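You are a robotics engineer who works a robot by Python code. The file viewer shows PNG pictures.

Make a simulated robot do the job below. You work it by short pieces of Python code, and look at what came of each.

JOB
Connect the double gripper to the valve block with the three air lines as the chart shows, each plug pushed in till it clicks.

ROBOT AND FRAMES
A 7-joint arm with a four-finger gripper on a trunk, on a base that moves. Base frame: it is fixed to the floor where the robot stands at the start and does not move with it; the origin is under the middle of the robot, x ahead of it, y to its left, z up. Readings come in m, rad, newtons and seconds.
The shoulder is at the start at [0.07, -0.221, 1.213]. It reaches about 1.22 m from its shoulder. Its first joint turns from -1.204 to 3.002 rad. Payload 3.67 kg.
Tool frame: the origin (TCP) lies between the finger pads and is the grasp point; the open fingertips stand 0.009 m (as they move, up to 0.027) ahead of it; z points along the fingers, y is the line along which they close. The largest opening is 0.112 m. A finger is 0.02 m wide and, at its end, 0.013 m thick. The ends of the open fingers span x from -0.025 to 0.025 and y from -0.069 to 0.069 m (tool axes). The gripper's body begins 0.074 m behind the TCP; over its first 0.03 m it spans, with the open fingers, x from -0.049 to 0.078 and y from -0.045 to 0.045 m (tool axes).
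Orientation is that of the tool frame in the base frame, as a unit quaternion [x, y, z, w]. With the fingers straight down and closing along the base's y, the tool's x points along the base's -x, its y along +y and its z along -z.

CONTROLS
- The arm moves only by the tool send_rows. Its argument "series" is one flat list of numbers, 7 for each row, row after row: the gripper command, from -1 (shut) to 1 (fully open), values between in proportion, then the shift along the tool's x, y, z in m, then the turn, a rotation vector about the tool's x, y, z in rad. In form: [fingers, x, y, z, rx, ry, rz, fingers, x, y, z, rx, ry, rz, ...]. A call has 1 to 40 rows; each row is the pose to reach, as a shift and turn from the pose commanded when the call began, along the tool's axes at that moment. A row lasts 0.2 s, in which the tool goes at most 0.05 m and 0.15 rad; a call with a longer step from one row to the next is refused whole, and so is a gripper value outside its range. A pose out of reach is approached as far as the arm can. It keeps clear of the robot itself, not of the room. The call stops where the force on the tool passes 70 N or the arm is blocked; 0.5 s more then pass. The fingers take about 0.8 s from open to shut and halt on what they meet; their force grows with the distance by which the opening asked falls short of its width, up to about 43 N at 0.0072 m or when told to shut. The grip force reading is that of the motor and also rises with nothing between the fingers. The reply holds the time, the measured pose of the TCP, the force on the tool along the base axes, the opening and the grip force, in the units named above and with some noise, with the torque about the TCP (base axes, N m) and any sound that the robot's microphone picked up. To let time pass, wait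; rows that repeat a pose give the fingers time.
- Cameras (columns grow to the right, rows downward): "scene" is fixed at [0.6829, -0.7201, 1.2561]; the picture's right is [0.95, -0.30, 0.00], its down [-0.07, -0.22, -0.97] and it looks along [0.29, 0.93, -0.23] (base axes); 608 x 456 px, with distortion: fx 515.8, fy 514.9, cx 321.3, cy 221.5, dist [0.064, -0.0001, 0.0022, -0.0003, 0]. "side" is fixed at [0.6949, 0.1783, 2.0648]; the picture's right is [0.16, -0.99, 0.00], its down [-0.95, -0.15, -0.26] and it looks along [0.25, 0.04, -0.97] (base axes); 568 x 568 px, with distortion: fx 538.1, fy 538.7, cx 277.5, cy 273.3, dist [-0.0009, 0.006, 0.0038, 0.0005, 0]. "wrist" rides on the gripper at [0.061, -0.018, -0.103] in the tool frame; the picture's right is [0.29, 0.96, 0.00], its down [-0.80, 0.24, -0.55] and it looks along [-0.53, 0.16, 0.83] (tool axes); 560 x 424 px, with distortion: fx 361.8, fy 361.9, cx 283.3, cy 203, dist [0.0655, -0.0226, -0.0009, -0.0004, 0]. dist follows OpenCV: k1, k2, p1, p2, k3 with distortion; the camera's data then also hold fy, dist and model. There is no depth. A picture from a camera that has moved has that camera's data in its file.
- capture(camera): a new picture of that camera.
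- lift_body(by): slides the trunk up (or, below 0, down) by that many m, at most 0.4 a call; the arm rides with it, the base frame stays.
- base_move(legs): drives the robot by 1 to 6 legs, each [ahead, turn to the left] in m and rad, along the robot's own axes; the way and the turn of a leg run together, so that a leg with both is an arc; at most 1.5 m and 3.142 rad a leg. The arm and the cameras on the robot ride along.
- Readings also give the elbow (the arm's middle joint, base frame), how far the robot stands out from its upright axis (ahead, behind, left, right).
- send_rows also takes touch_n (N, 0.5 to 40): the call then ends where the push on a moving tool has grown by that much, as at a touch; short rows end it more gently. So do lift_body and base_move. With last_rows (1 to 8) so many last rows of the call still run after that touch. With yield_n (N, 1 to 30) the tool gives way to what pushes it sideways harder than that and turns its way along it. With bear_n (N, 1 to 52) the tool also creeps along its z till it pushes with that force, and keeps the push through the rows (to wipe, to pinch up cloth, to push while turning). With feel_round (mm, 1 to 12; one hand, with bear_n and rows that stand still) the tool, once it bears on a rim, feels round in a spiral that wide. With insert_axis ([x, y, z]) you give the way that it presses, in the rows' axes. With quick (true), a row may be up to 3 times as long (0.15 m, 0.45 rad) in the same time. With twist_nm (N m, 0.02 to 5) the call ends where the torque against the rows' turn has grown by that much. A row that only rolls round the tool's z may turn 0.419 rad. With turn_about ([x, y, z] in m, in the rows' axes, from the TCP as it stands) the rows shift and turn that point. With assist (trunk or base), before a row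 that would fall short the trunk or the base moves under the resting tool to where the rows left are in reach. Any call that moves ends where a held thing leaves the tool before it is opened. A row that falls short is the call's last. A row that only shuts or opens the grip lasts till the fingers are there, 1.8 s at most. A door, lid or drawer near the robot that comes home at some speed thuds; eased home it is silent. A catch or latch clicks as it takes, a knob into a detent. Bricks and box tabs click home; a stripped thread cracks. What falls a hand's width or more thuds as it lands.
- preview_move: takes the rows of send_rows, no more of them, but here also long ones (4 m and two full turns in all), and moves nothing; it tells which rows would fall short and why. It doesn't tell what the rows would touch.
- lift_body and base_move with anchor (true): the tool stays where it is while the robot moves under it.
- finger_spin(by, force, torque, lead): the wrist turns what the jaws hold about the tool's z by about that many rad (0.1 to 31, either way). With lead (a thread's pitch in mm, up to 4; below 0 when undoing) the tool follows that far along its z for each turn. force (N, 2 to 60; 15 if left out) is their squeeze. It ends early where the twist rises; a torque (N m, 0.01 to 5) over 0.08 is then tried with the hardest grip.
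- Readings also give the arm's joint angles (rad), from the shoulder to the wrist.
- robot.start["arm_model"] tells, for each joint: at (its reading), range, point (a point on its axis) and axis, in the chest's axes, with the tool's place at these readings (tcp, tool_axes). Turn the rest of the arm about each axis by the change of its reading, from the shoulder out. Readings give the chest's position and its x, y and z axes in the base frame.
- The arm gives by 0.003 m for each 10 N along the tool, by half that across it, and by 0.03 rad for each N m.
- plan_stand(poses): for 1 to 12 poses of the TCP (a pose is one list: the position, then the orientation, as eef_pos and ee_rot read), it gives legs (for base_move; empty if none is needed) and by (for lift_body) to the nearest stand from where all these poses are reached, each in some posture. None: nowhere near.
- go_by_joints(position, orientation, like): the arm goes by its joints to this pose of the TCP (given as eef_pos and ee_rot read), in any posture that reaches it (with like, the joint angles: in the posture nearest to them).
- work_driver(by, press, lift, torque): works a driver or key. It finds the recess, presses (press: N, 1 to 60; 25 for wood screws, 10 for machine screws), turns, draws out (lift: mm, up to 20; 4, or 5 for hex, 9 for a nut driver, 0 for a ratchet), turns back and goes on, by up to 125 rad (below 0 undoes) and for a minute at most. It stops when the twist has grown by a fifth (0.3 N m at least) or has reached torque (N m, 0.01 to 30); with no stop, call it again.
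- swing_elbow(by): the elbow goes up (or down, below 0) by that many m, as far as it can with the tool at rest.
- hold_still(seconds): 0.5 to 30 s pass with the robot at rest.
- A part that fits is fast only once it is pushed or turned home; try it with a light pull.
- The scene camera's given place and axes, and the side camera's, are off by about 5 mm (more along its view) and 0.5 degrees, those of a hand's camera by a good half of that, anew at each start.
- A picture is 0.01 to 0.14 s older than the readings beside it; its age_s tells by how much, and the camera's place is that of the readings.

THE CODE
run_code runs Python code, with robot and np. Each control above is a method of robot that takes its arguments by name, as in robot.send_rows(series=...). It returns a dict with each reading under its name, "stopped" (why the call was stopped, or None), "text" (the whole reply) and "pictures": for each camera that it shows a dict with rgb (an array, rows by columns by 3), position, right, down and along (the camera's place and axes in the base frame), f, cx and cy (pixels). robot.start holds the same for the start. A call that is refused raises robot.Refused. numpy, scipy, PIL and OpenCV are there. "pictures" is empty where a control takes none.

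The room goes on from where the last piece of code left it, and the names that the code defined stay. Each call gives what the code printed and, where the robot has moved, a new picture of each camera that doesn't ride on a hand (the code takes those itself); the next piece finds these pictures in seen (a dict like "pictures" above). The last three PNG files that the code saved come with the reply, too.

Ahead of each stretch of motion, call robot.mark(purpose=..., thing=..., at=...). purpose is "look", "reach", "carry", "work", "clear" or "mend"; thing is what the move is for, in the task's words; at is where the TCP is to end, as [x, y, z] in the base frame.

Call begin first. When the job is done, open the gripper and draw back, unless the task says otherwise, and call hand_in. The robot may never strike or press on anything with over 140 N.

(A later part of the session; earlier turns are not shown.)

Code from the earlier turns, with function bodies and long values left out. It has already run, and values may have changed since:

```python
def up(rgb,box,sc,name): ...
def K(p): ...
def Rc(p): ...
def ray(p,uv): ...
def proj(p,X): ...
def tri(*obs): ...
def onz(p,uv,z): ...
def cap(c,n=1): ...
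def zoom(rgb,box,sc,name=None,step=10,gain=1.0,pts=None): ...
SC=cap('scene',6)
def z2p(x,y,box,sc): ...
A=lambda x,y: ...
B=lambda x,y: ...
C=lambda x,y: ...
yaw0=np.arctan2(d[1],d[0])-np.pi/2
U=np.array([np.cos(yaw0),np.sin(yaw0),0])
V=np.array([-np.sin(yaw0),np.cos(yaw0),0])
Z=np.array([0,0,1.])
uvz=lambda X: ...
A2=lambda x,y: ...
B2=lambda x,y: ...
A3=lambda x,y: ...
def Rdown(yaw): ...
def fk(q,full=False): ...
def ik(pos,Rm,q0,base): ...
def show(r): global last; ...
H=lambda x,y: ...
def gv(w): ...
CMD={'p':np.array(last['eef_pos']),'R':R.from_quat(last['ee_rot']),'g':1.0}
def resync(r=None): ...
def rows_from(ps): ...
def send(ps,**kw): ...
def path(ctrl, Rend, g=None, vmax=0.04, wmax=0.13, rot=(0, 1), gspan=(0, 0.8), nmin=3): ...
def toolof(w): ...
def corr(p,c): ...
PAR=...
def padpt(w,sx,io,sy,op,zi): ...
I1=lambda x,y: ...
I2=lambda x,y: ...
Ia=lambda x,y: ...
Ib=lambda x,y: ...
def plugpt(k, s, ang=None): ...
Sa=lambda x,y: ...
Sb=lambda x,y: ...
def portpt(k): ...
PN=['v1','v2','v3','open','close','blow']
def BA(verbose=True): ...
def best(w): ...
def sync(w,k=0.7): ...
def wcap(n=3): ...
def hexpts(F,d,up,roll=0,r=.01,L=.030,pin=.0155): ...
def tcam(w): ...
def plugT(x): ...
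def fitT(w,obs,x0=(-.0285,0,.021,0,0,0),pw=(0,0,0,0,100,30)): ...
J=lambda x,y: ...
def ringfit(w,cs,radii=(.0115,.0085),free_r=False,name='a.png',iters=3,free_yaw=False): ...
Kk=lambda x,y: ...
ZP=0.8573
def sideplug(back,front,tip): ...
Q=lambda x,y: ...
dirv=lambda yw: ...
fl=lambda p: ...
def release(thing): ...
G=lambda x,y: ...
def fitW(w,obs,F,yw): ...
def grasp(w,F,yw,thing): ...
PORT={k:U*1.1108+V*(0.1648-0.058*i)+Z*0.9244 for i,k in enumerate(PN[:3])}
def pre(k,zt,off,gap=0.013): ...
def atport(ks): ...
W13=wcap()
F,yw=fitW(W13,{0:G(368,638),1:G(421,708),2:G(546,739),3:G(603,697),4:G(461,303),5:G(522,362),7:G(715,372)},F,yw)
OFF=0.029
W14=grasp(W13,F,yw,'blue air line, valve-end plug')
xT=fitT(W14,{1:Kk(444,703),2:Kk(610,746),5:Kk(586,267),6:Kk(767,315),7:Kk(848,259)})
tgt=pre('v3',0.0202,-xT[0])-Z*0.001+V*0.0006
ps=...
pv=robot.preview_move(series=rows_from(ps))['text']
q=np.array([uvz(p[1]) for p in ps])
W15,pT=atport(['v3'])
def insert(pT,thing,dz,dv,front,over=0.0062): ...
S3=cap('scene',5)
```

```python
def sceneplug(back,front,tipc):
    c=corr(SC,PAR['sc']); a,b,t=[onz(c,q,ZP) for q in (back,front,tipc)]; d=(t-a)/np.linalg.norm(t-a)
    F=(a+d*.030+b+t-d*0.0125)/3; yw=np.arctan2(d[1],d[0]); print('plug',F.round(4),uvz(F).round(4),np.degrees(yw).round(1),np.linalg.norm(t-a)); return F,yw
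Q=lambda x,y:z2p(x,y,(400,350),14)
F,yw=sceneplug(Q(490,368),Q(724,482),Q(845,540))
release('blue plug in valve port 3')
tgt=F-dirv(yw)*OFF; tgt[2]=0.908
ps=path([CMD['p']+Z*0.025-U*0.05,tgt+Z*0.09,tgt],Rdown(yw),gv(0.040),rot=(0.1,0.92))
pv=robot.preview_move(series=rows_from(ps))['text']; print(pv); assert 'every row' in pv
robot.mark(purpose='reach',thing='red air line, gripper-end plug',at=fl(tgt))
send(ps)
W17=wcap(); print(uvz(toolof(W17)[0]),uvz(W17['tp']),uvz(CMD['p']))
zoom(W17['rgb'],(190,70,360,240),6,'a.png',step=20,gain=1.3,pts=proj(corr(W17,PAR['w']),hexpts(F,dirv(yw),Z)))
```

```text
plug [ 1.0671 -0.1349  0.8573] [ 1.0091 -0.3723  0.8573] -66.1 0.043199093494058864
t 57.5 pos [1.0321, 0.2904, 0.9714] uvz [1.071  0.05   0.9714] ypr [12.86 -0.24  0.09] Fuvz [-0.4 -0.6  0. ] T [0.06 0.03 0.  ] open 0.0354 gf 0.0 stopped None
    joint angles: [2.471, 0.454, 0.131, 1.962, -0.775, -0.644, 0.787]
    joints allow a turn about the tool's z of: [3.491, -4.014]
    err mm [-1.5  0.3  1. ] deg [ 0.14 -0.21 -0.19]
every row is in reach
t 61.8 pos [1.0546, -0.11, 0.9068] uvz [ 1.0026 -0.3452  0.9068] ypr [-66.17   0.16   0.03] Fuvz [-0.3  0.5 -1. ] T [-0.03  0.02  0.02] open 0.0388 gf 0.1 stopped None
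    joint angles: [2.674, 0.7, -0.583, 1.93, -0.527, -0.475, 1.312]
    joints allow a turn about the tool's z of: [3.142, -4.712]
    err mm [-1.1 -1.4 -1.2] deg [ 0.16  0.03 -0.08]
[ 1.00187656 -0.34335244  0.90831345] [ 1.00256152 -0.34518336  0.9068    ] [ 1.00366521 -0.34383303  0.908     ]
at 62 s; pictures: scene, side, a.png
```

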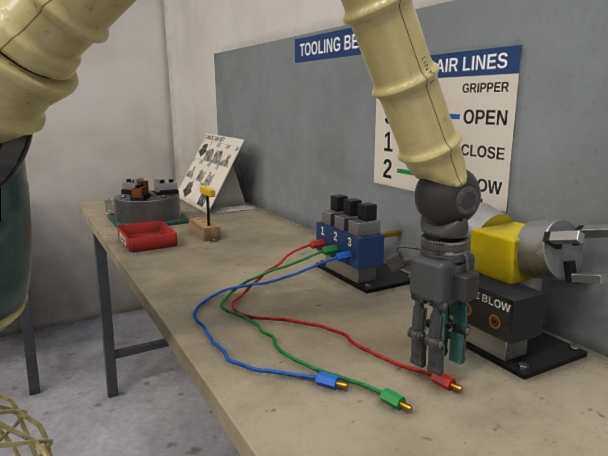

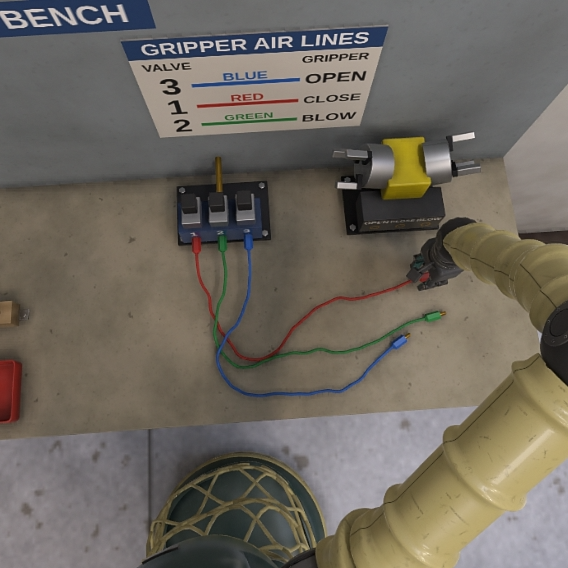

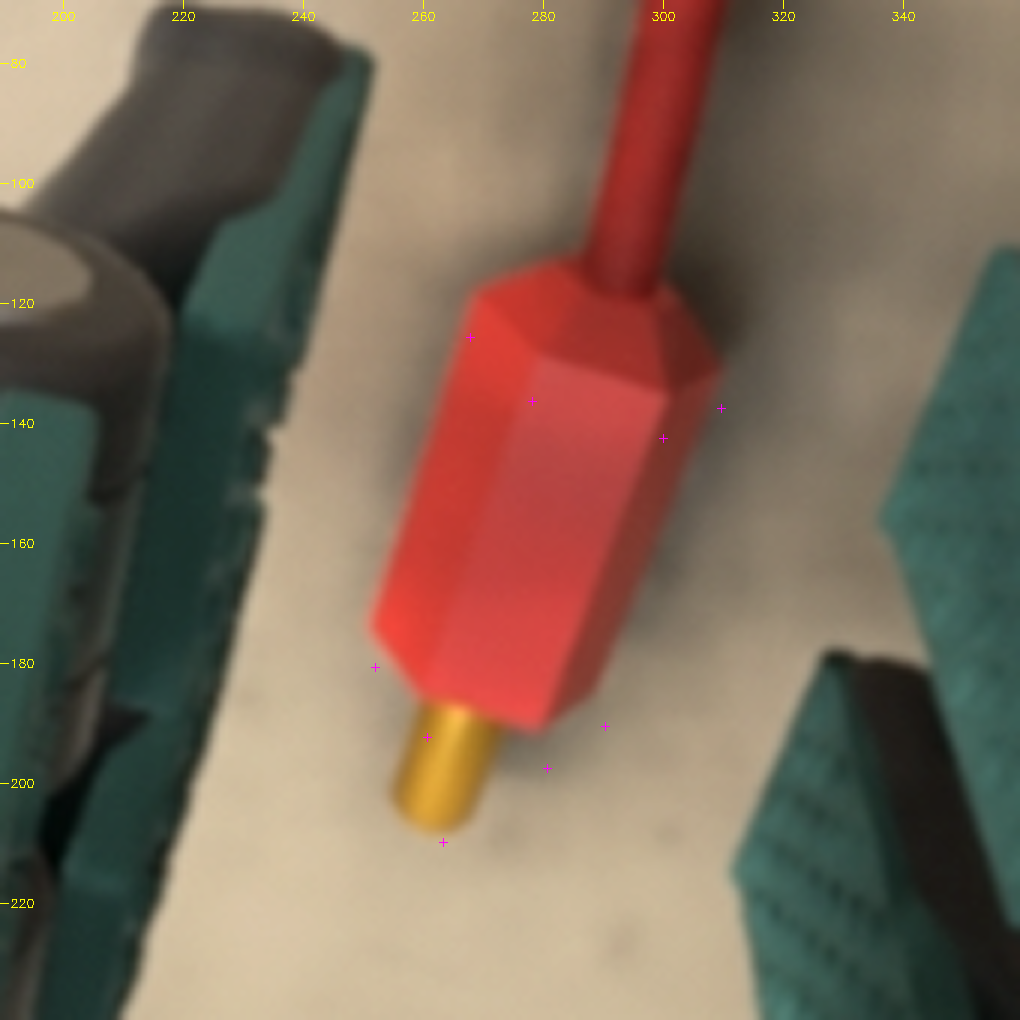

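```python
o={0:G(367,628),1:G(420,696),2:G(538,732),3:G(595,693),4:G(473,296),5:G(537,355),6:G(668,397),7:G(725,368)}
F,yw=fitW(W17,o,F,yw); fitT(W17,o,x0=(-.028,0,.05,0,0,0))
assert abs(F[2]-ZP)<0.002
W18=grasp(W17,F,yw,'red air line, gripper-end plug')
```

```text
plug [ 1.0647 -0.1332  0.8565] [-67.8   0.5] rms 0.6
fit [-0.0267  0.0002  0.0514] [ 1.7 -0.1  0.3] rms 0.25
target [ 1.0549197  -0.10678682  0.87641698] [ 1.00359818 -0.34212525  0.87641698]
t 64.8 pos [1.0534, -0.1055, 0.8781] uvz [ 1.0024 -0.3405  0.8781] ypr [-67.73   0.     0.  ] Fuvz [ 1.4 -0.   2.3] T [-0.03 -0.02 -0.01] open 0.0196 gf 43.0 stopped None
    mean force: [-0.14, 0.11, 1.57]
    joint angles: [2.602, 0.71, -0.56, 1.923, -0.511, -0.421, 1.335]
    joints allow a turn about the tool's z of: [2.967, -4.887]
    err mm [-1.2  1.6  1.7] deg [0.   0.   0.02]
[ 1.00130217 -0.34090951  0.87839511] [ 1.00240813 -0.34052864  0.8781    ] [ 1.00359818 -0.34212525  0.87641698]
at 65 s; pictures: scene, side, a.png
```

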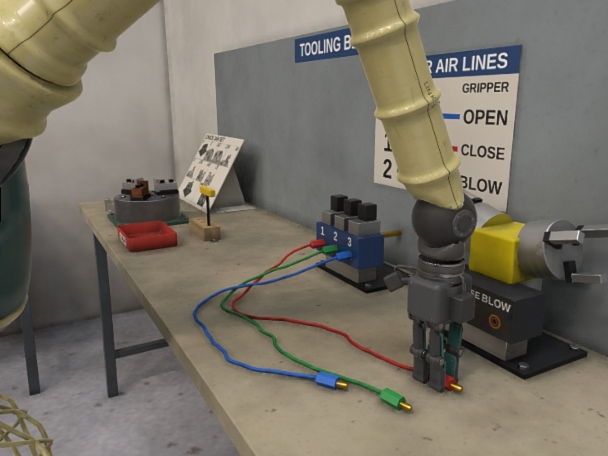

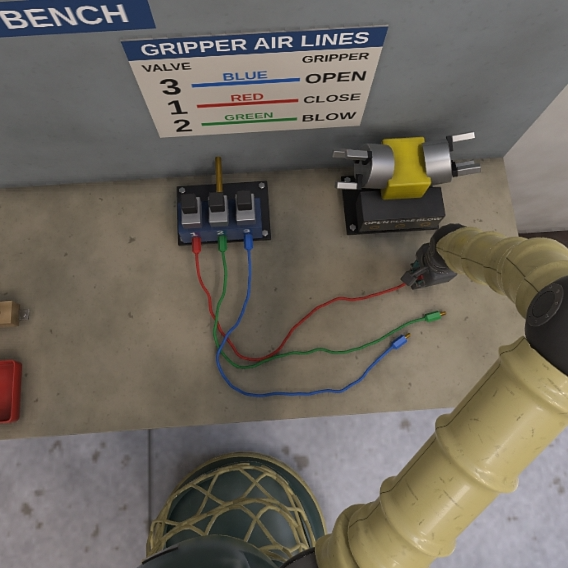

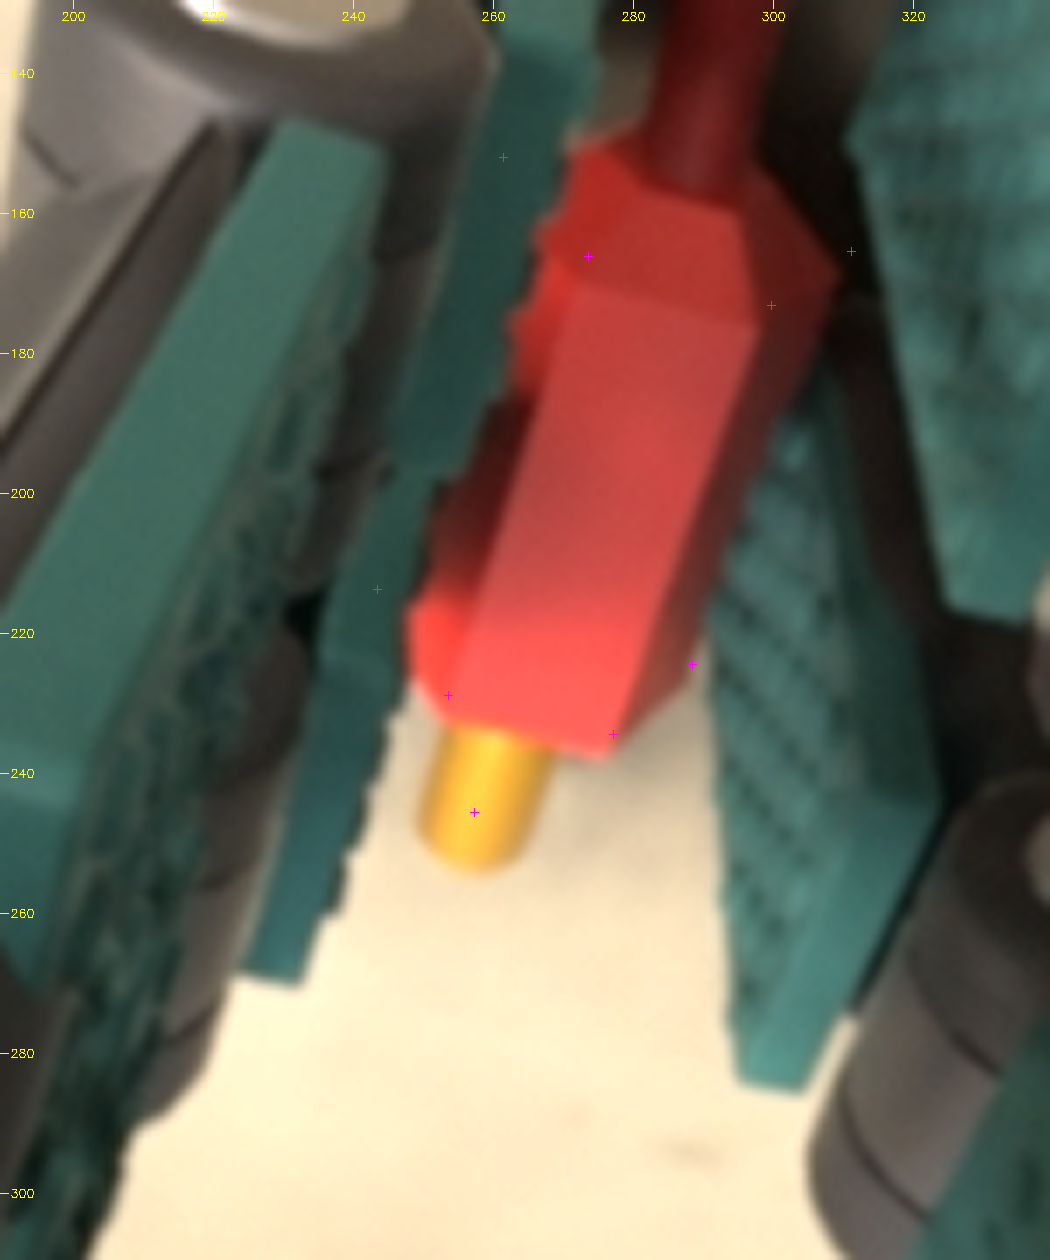

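```python
xT=fitT(W18,{1:Kk(441,718),2:Kk(606,760),5:Kk(578,281),6:Kk(759,327),7:Kk(842,272)})
for i,k in enumerate(PN[3:]): PORT[k]=U*1.1105+V*(0.1648-0.4014-0.058*i)+Z*0.9243
tgt=pre('close',xT[2],-xT[0],gap=0.014)-Z*0.0005
ps=path([CMD['p']+Z*0.06,tgt-U*0.03,tgt],Rdown(yaw0),-1,vmax=0.03,rot=(0.08,0.95))
pv=robot.preview_move(series=rows_from(ps))['text']; print(len(ps),pv); assert 'every row' in pv
robot.mark(purpose='carry',thing='red plug to gripper port CLOSE',at=fl(tgt))
send(ps)
W19,pT=atport(['close','blow'])
S4=cap('scene',5); zoom(S4['rgb'],(400,265,520,345),10,'c.png',gain=1.8)
```

```text
fit [-0.0294 -0.0001  0.0192] [-0.4 -0.  -0.1] rms 0.16
17 every row is in reach
t 68.4 pos [1.091, -0.0498, 0.9426] uvz [ 1.0516 -0.2948  0.9426] ypr [12.74 -0.11 -0.01] Fuvz [-0.4  0.8  0. ] T [-0.05 -0.02 -0.03] open 0.019 gf 43.3 stopped None
    joint angles: [2.789, 0.88, -0.358, 1.887, -0.962, -0.745, 0.354]
    joints allow a turn about the tool's z of: [4.363, -3.491]
    err mm [ 0.2 -0.2 -0.4] deg [ 0.01 -0.11 -0.3 ]
[ 1.05092502 -0.29443565  0.94412565] [ 1.05160935 -0.29475212  0.9426    ] [ 1.05144473 -0.2946      0.94304056]
n 169 shift uvz [0.0001 0.0016 0.0006] r [0.01116 0.00765] yaw -0.11 med 0.36
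port [ 1.148  -0.0348  0.9249] [ 1.1106 -0.293   0.9249] in tool [-0.0595  0.0018  0.0195]
at 68 s; pictures: scene, side, b.png, a.png, c.png
```

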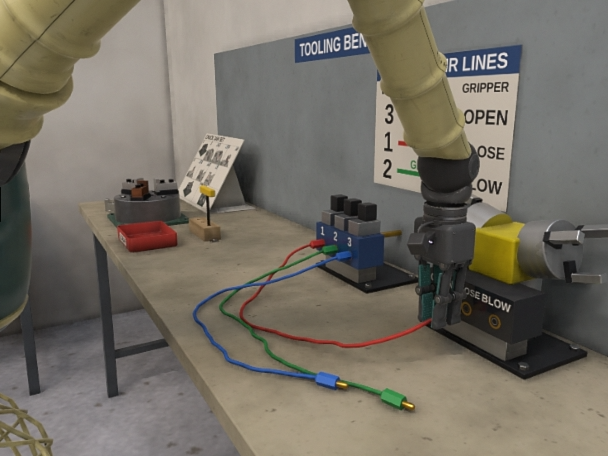

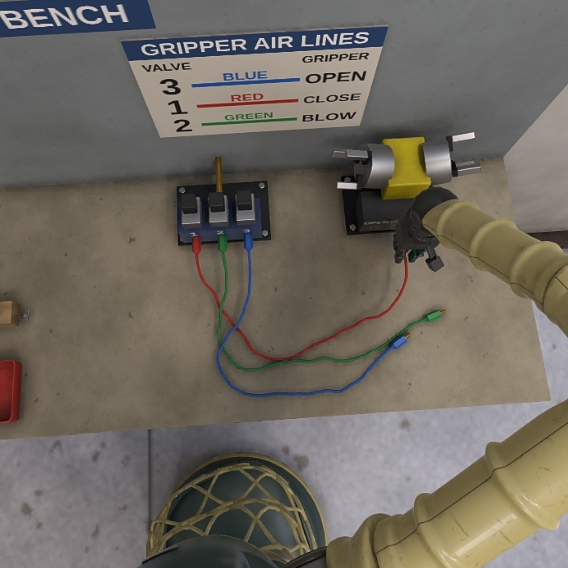

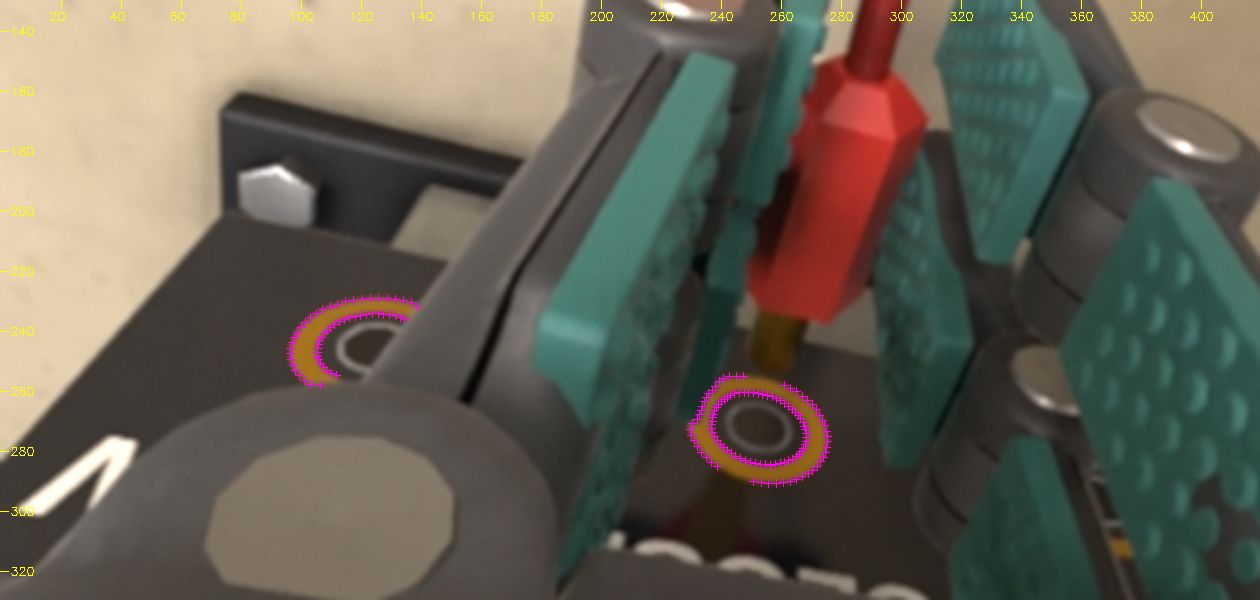

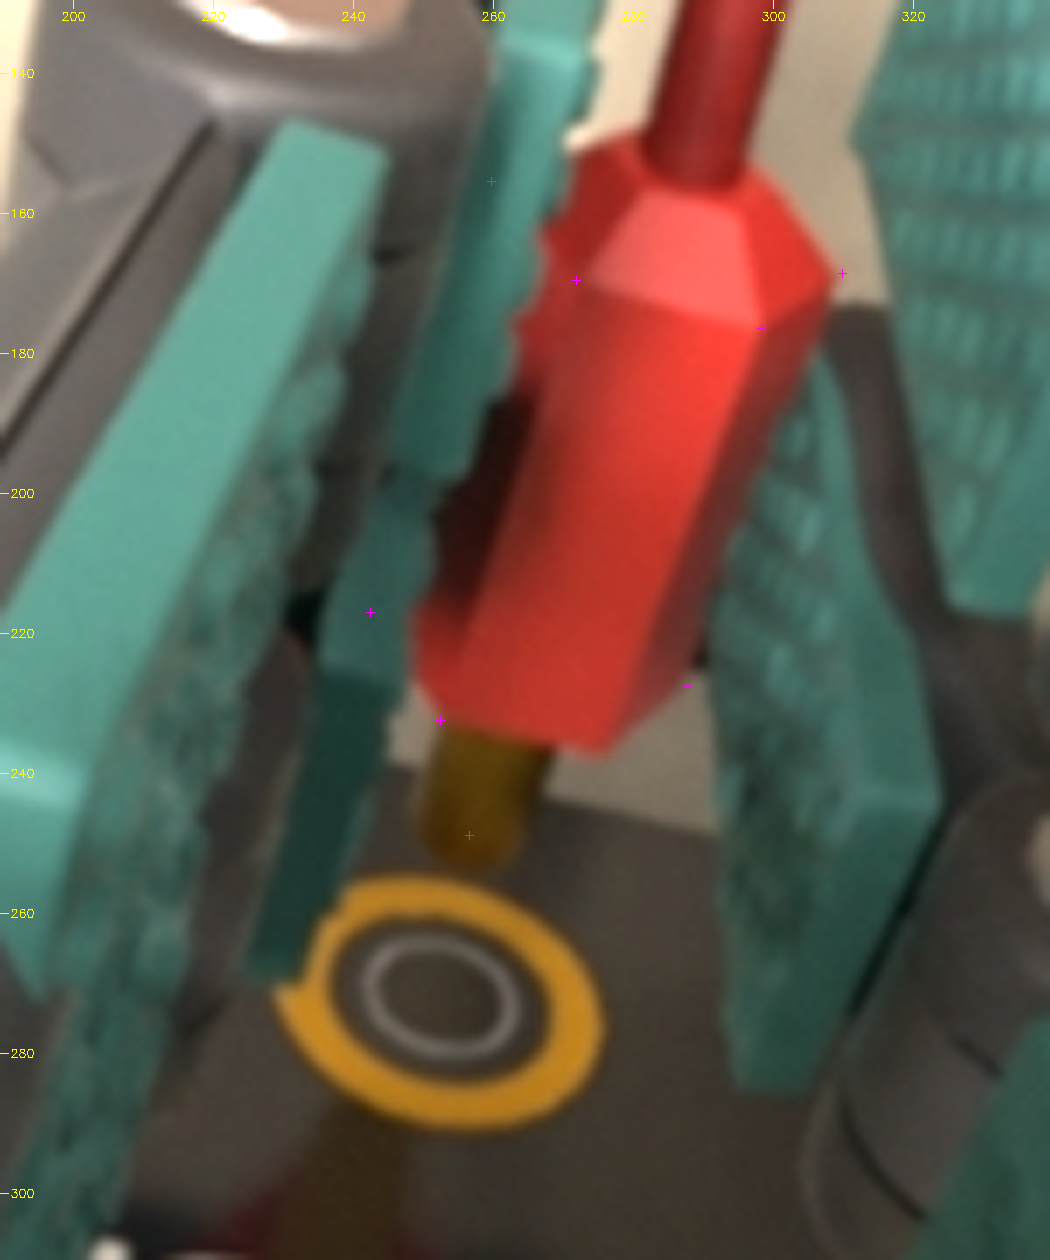

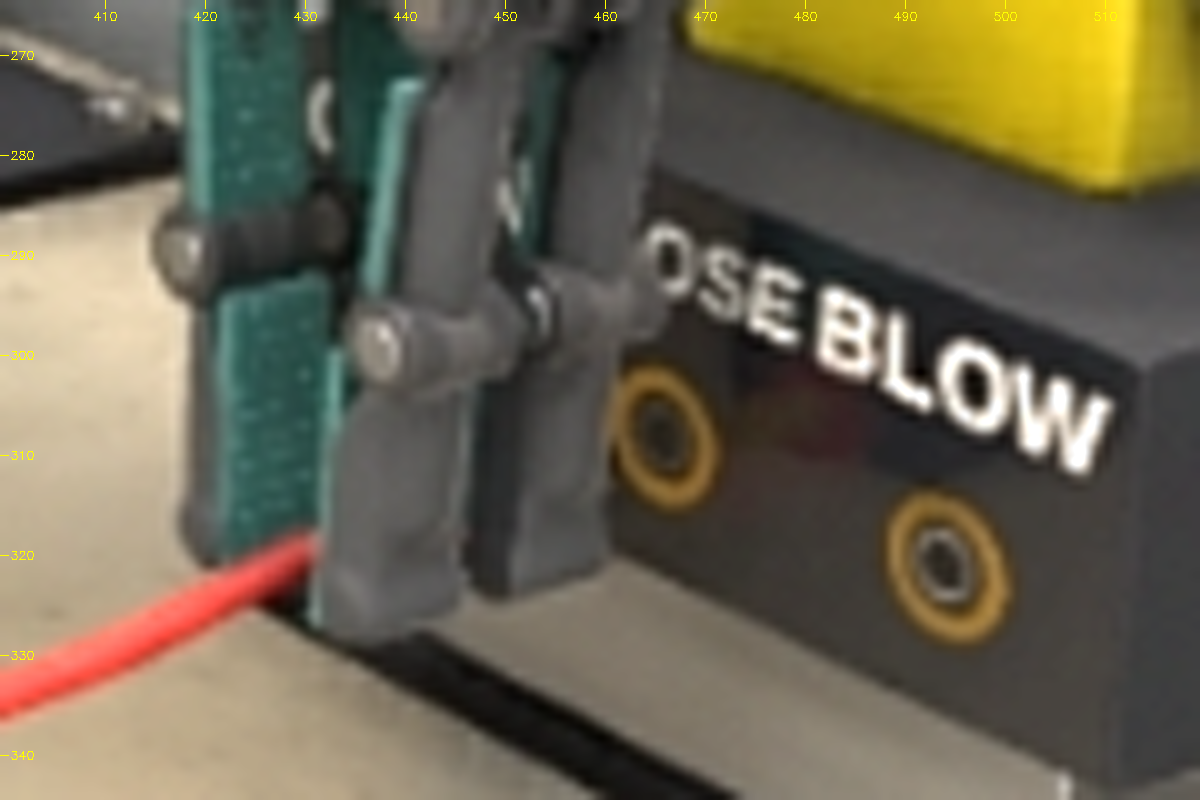

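```python
W20=insert(pT,'red plug in gripper port CLOSE',0.0,0.0014,0.0294)
D3=cap('side',4); zoom(D3['rgb'],(355,290,455,370),10,'b.png',gain=1.4)
S5=cap('scene',5); zoom(S5['rgb'],(305,360,425,420),10,'c.png',gain=1.3)
```

```text
t 70.9 pos [1.1205, -0.0414, 0.9448] uvz [ 1.0822 -0.2932  0.9448] ypr [12.97  0.58 -0.05] Fuvz [-14.7   2.3   0.1] T [0.03 0.21 0.09] open 0.019 gf 42.8 stopped None
    joint angles: [2.721, 0.895, -0.278, 1.806, -0.939, -0.798, 0.326]
    joints allow a turn about the tool's z of: [4.189, -3.491]
    heard: snap
    err mm [-5.5 -0.   1.8] deg [-0.18  0.56 -0.07]
t 71.7 pos [1.1202, -0.0412, 0.9443] uvz [ 1.082  -0.293   0.9443] ypr [12.86 -0.23 -0.03] Fuvz [ 5.1 -2.3 -1.6] T [-0.06 -0.02 -0.06] open 0.019 gf 42.9 stopped None
    joint angles: [2.731, 0.887, -0.291, 1.82, -0.944, -0.777, 0.34]
    joints allow a turn about the tool's z of: [4.189, -3.491]
    err mm [2.5 0.2 1.3] deg [ 0.03 -0.23 -0.19]
True [ 1.08084705 -0.29164666  0.9442947 ] [ 1.08199692 -0.29296442  0.9443    ] [ 1.07949808 -0.2932      0.94304056]
at 72 s; pictures: scene, side, a.png, b.png, c.png
```

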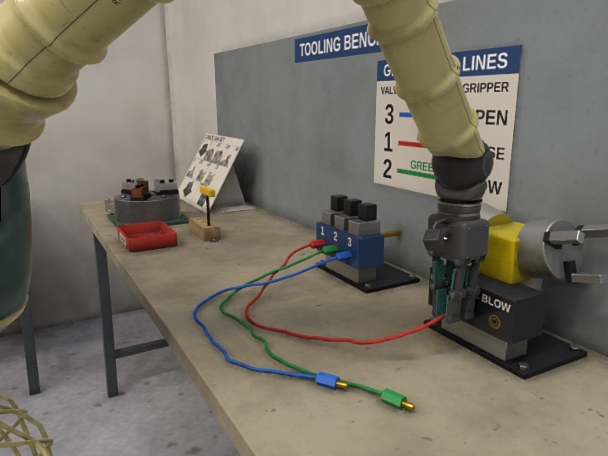

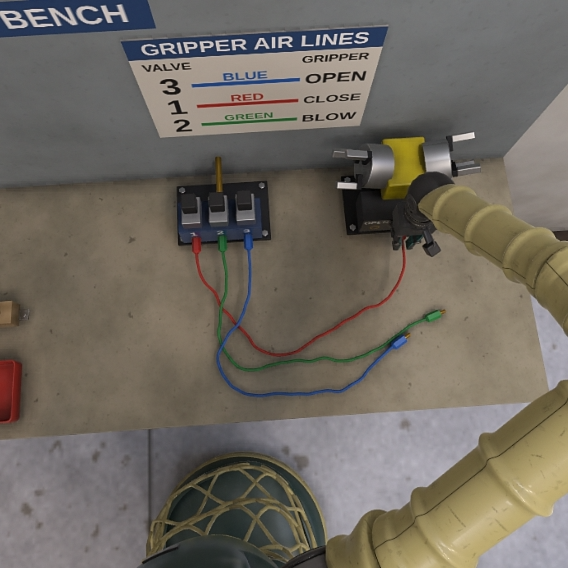

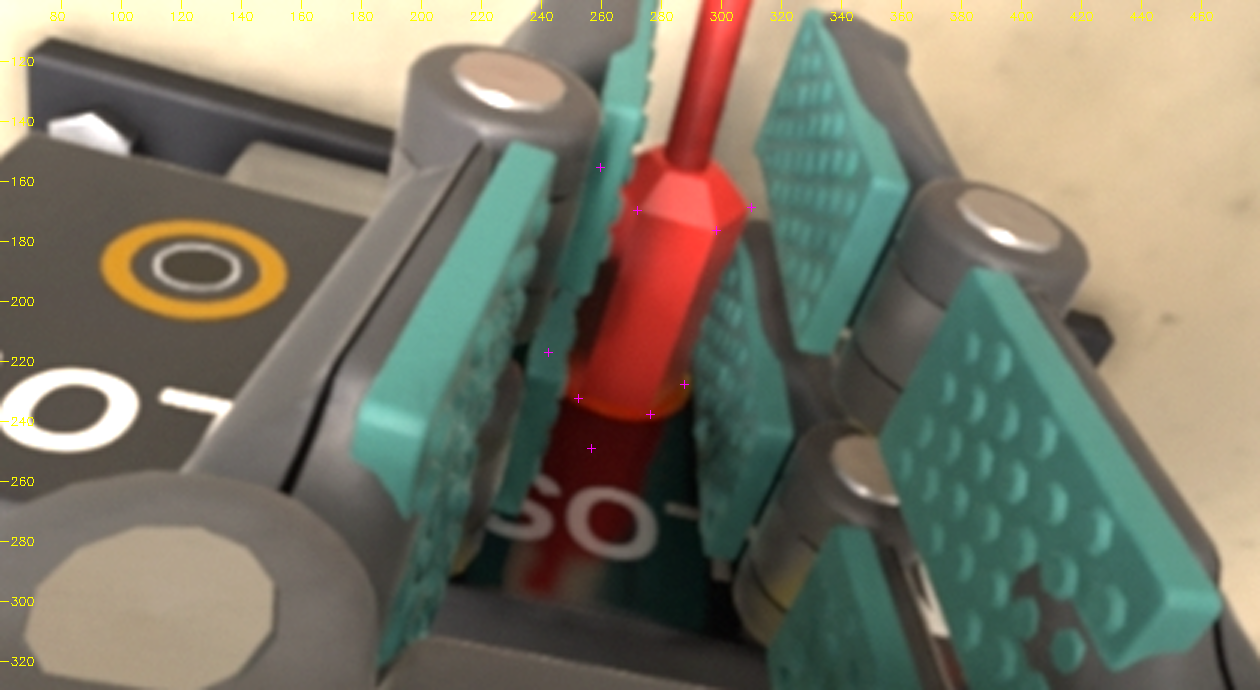

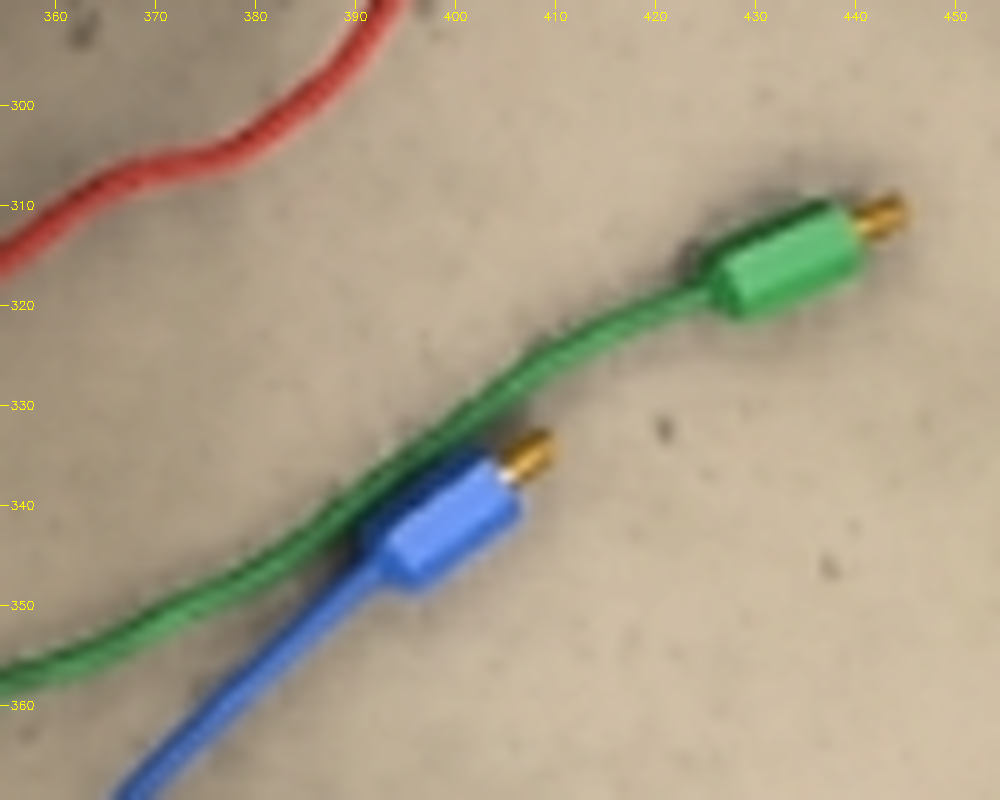

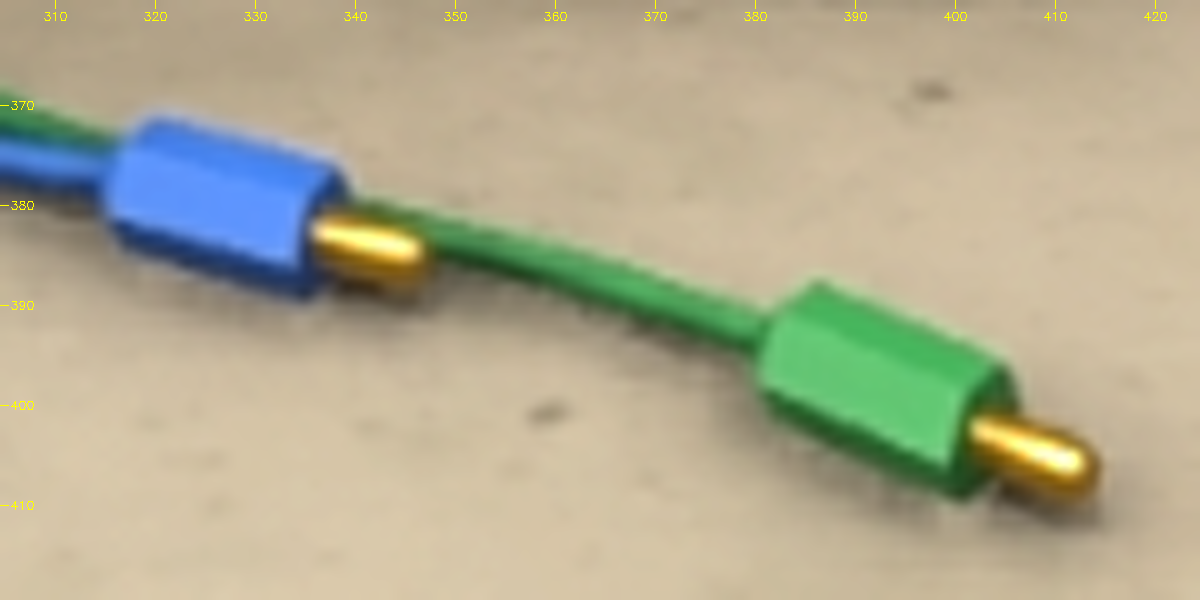

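```python
Q=lambda x,y:z2p(x,y,(355,290),10)
F,yw=sideplug(Q(708,293),Q(850,232),Q(907,209))
release('red plug in gripper port CLOSE')
tgt=F-dirv(yw)*OFF+V*0.0015-U*0.001; tgt[2]=0.908
ps=path([CMD['p']+Z*0.012-U*0.04,tgt+Z*0.07,tgt],Rdown(yw),gv(0.040),rot=(0.08,0.95))
pv=robot.preview_move(series=rows_from(ps))['text']; print(pv); assert 'every row' in pv
robot.mark(purpose='reach',thing='green air line, gripper-end plug',at=fl(tgt))
send(ps)
W21=wcap(); print(uvz(toolof(W21)[0]),uvz(W21['tp']),uvz(CMD['p']))
zoom(W21['rgb'],(190,70,360,240),6,'a.png',step=20,gain=1.3,pts=proj(corr(W21,PAR['w']),hexpts(F,dirv(yw),Z)))
```

```text
plug [ 0.9793 -0.1578  0.8573] [ 0.9184 -0.3748  0.8573] -58.3
t 74.2 pos [1.1099, -0.0425, 0.9717] uvz [ 1.0717 -0.2919  0.9717] ypr [12.86 -0.13  0.1 ] Fuvz [-0.2 -0.3  0.1] T [-0.01  0.01  0.03] open 0.0355 gf 0.0 stopped None
    joint angles: [2.801, 0.864, -0.326, 1.847, -0.92, -0.803, 0.323]
    joints allow a turn about the tool's z of: [4.189, -3.491]
    err mm [-0.8  1.3  0.7] deg [ 0.13 -0.1  -0.19]
every row is in reach
t 78.3 pos [0.9614, -0.1322, 0.9083] uvz [ 0.9068 -0.3458  0.9083] ypr [-58.41  -0.04   0.16] Fuvz [ 0.4 -0.8 -0.3] T [ 0.    0.01 -0.01] open 0.039 gf 0.1 stopped None
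    joint angles: [2.73, 0.62, -0.752, 2.129, -0.386, -0.309, 0.993]
    joints allow a turn about the tool's z of: [3.491, -4.538]
    err mm [-1.4  0.   0.3] deg [ 0.04 -0.16 -0.08]
[ 0.90637014 -0.34401378  0.90883915] [ 0.90675584 -0.34577544  0.9083    ] [ 0.90817219 -0.34578261  0.908     ]
at 78 s; pictures: scene, side, a.png
```

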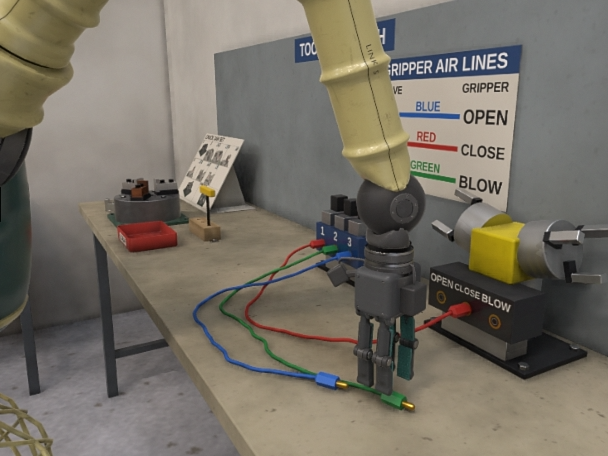

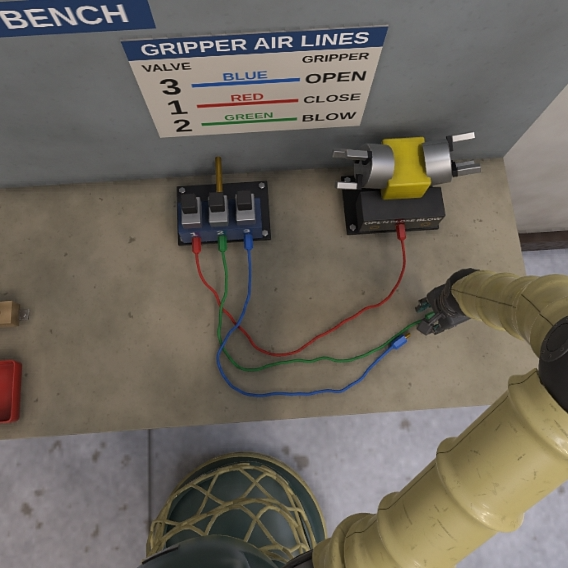

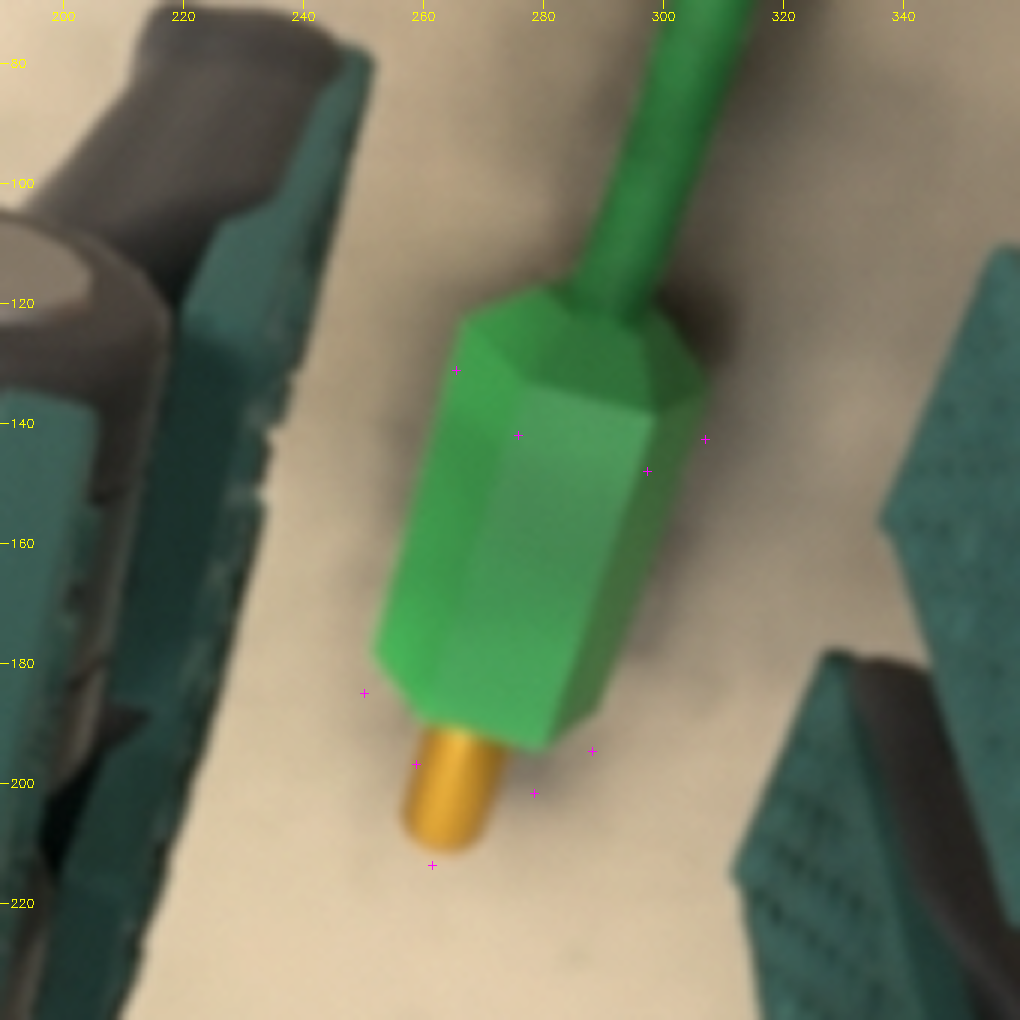

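```python
o={0:G(370,650),1:G(420,718),2:G(542,753),3:G(600,711),4:G(461,320),5:G(522,378),6:G(655,416),7:G(711,386)}
F,yw=fitW(W21,o,F,yw); fitT(W21,o,x0=(-.028,0,.05,0,0,0))
assert abs(F[2]-ZP)<0.002
OFF=0.0283
W22=grasp(W21,F+Z*0.0006,yw,'green air line, gripper-end plug')
```

```text
plug [ 0.977  -0.1549  0.8569] [-57.8  -0.8] rms 0.58
fit [-0.0286  0.0009  0.0515] [-0.5 -0.1 -0.3] rms 0.23
target [ 0.96318236 -0.13199289  0.87740055] [ 0.90853895 -0.34597595  0.87740055]
t 80.5 pos [0.9609, -0.1307, 0.8784] uvz [ 0.9066 -0.3442  0.8784] ypr [-58.     0.26  -0.01] Fuvz [0.3 1.5 0.4] T [-0.01  0.03 -0.01] open 0.0194 gf 42.9 stopped None
    mean force: [-0.2, -0.06, 0.62]
    joint angles: [2.669, 0.654, -0.728, 2.115, -0.386, -0.265, 0.988]
    joints allow a turn about the tool's z of: [3.491, -4.538]
    err mm [-1.9  1.8  1. ] deg [ 0.21  0.15 -0.21]
[ 0.90541729 -0.34353234  0.87965813] [ 0.90660729 -0.34420129  0.8784    ] [ 0.90853895 -0.34597595  0.87740055]
at 81 s; pictures: scene, side, a.png
```

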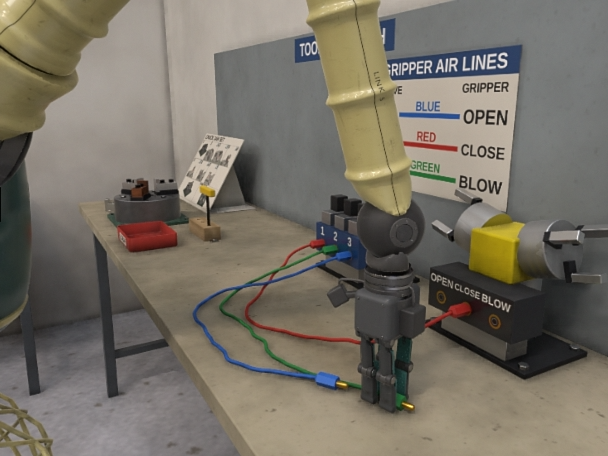

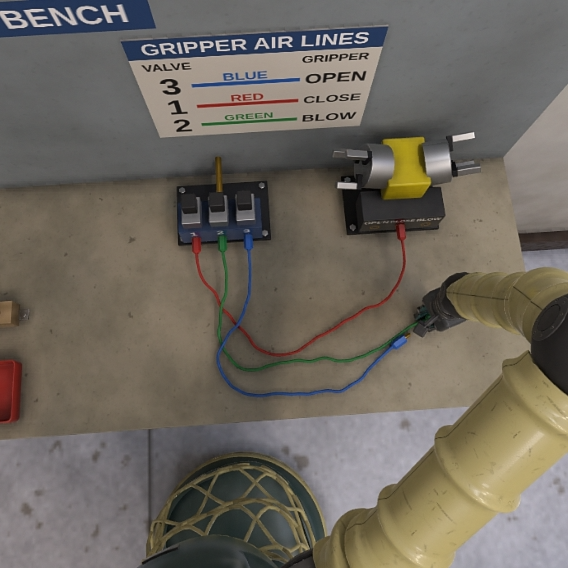

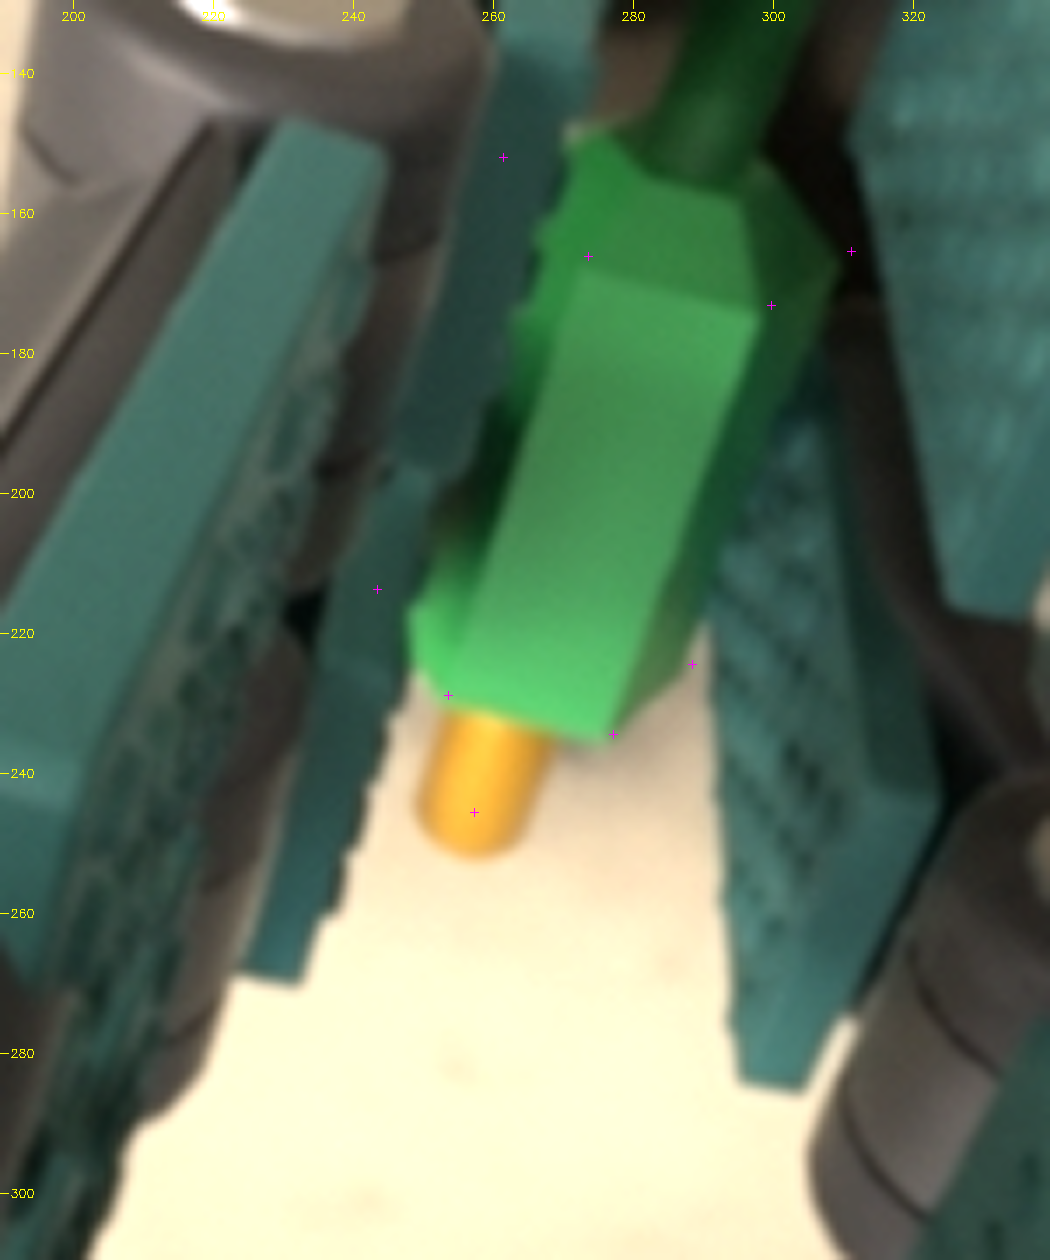

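```python
xT=fitT(W22,{1:Kk(442,703),2:Kk(607,744),5:Kk(581,270),6:Kk(761,316),7:Kk(842,262)})
for i,k in enumerate(PN[3:]): PORT[k]=U*1.1106+V*(-0.2352-0.058*i)+Z*0.9245
tgt=pre('blow',xT[2],-xT[0],gap=0.013)-Z*0.0007
ps=path([CMD['p']+Z*0.06+U*0.01,tgt-U*0.07-V*0.015+Z*0.005,tgt],Rdown(yaw0),-1,vmax=0.03,rot=(0.1,0.95))
pv=robot.preview_move(series=rows_from(ps))['text']; print(len(ps),pv); assert 'every row' in pv
robot.mark(purpose='carry',thing='green plug to gripper port BLOW',at=fl(tgt))
send(ps)
RAD=(0.01116,0.00765)
W23,pT=atport(['blow'])
```

```text
fit [-0.0295 -0.0001  0.0209] [-0.1 -0.   0. ] rms 0.11
15 every row is in reach
t 83.9 pos [1.103, -0.1047, 0.9476] uvz [ 1.0509 -0.3509  0.9476] ypr [12.97 -0.32 -0.27] Fuvz [ 0.2 -0.4 -0.4] T [-0.03 -0.02 -0.01] open 0.0194 gf 42.7 stopped None
    joint angles: [2.772, 0.808, -0.485, 1.826, -0.754, -0.679, 0.11]
    joints allow a turn about the tool's z of: [4.363, -3.316]
    err mm [-1.5  0.3  2.9] deg [-0.19 -0.37 -0.07]
[ 1.05116954 -0.35094706  0.94887655] [ 1.05090887 -0.35094393  0.9476    ] [ 1.05237719 -0.3512      0.94467015]
n 98 shift uvz [0.0012 0.0016 0.0005] r [0.01116 0.00765] yaw 0.0 med 0.26
port [ 1.162  -0.0896  0.925 ] [ 1.1118 -0.3496  0.925 ] in tool [-0.0605  0.0015  0.0243]
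at 84 s; pictures: scene, side, b.png, a.png
```

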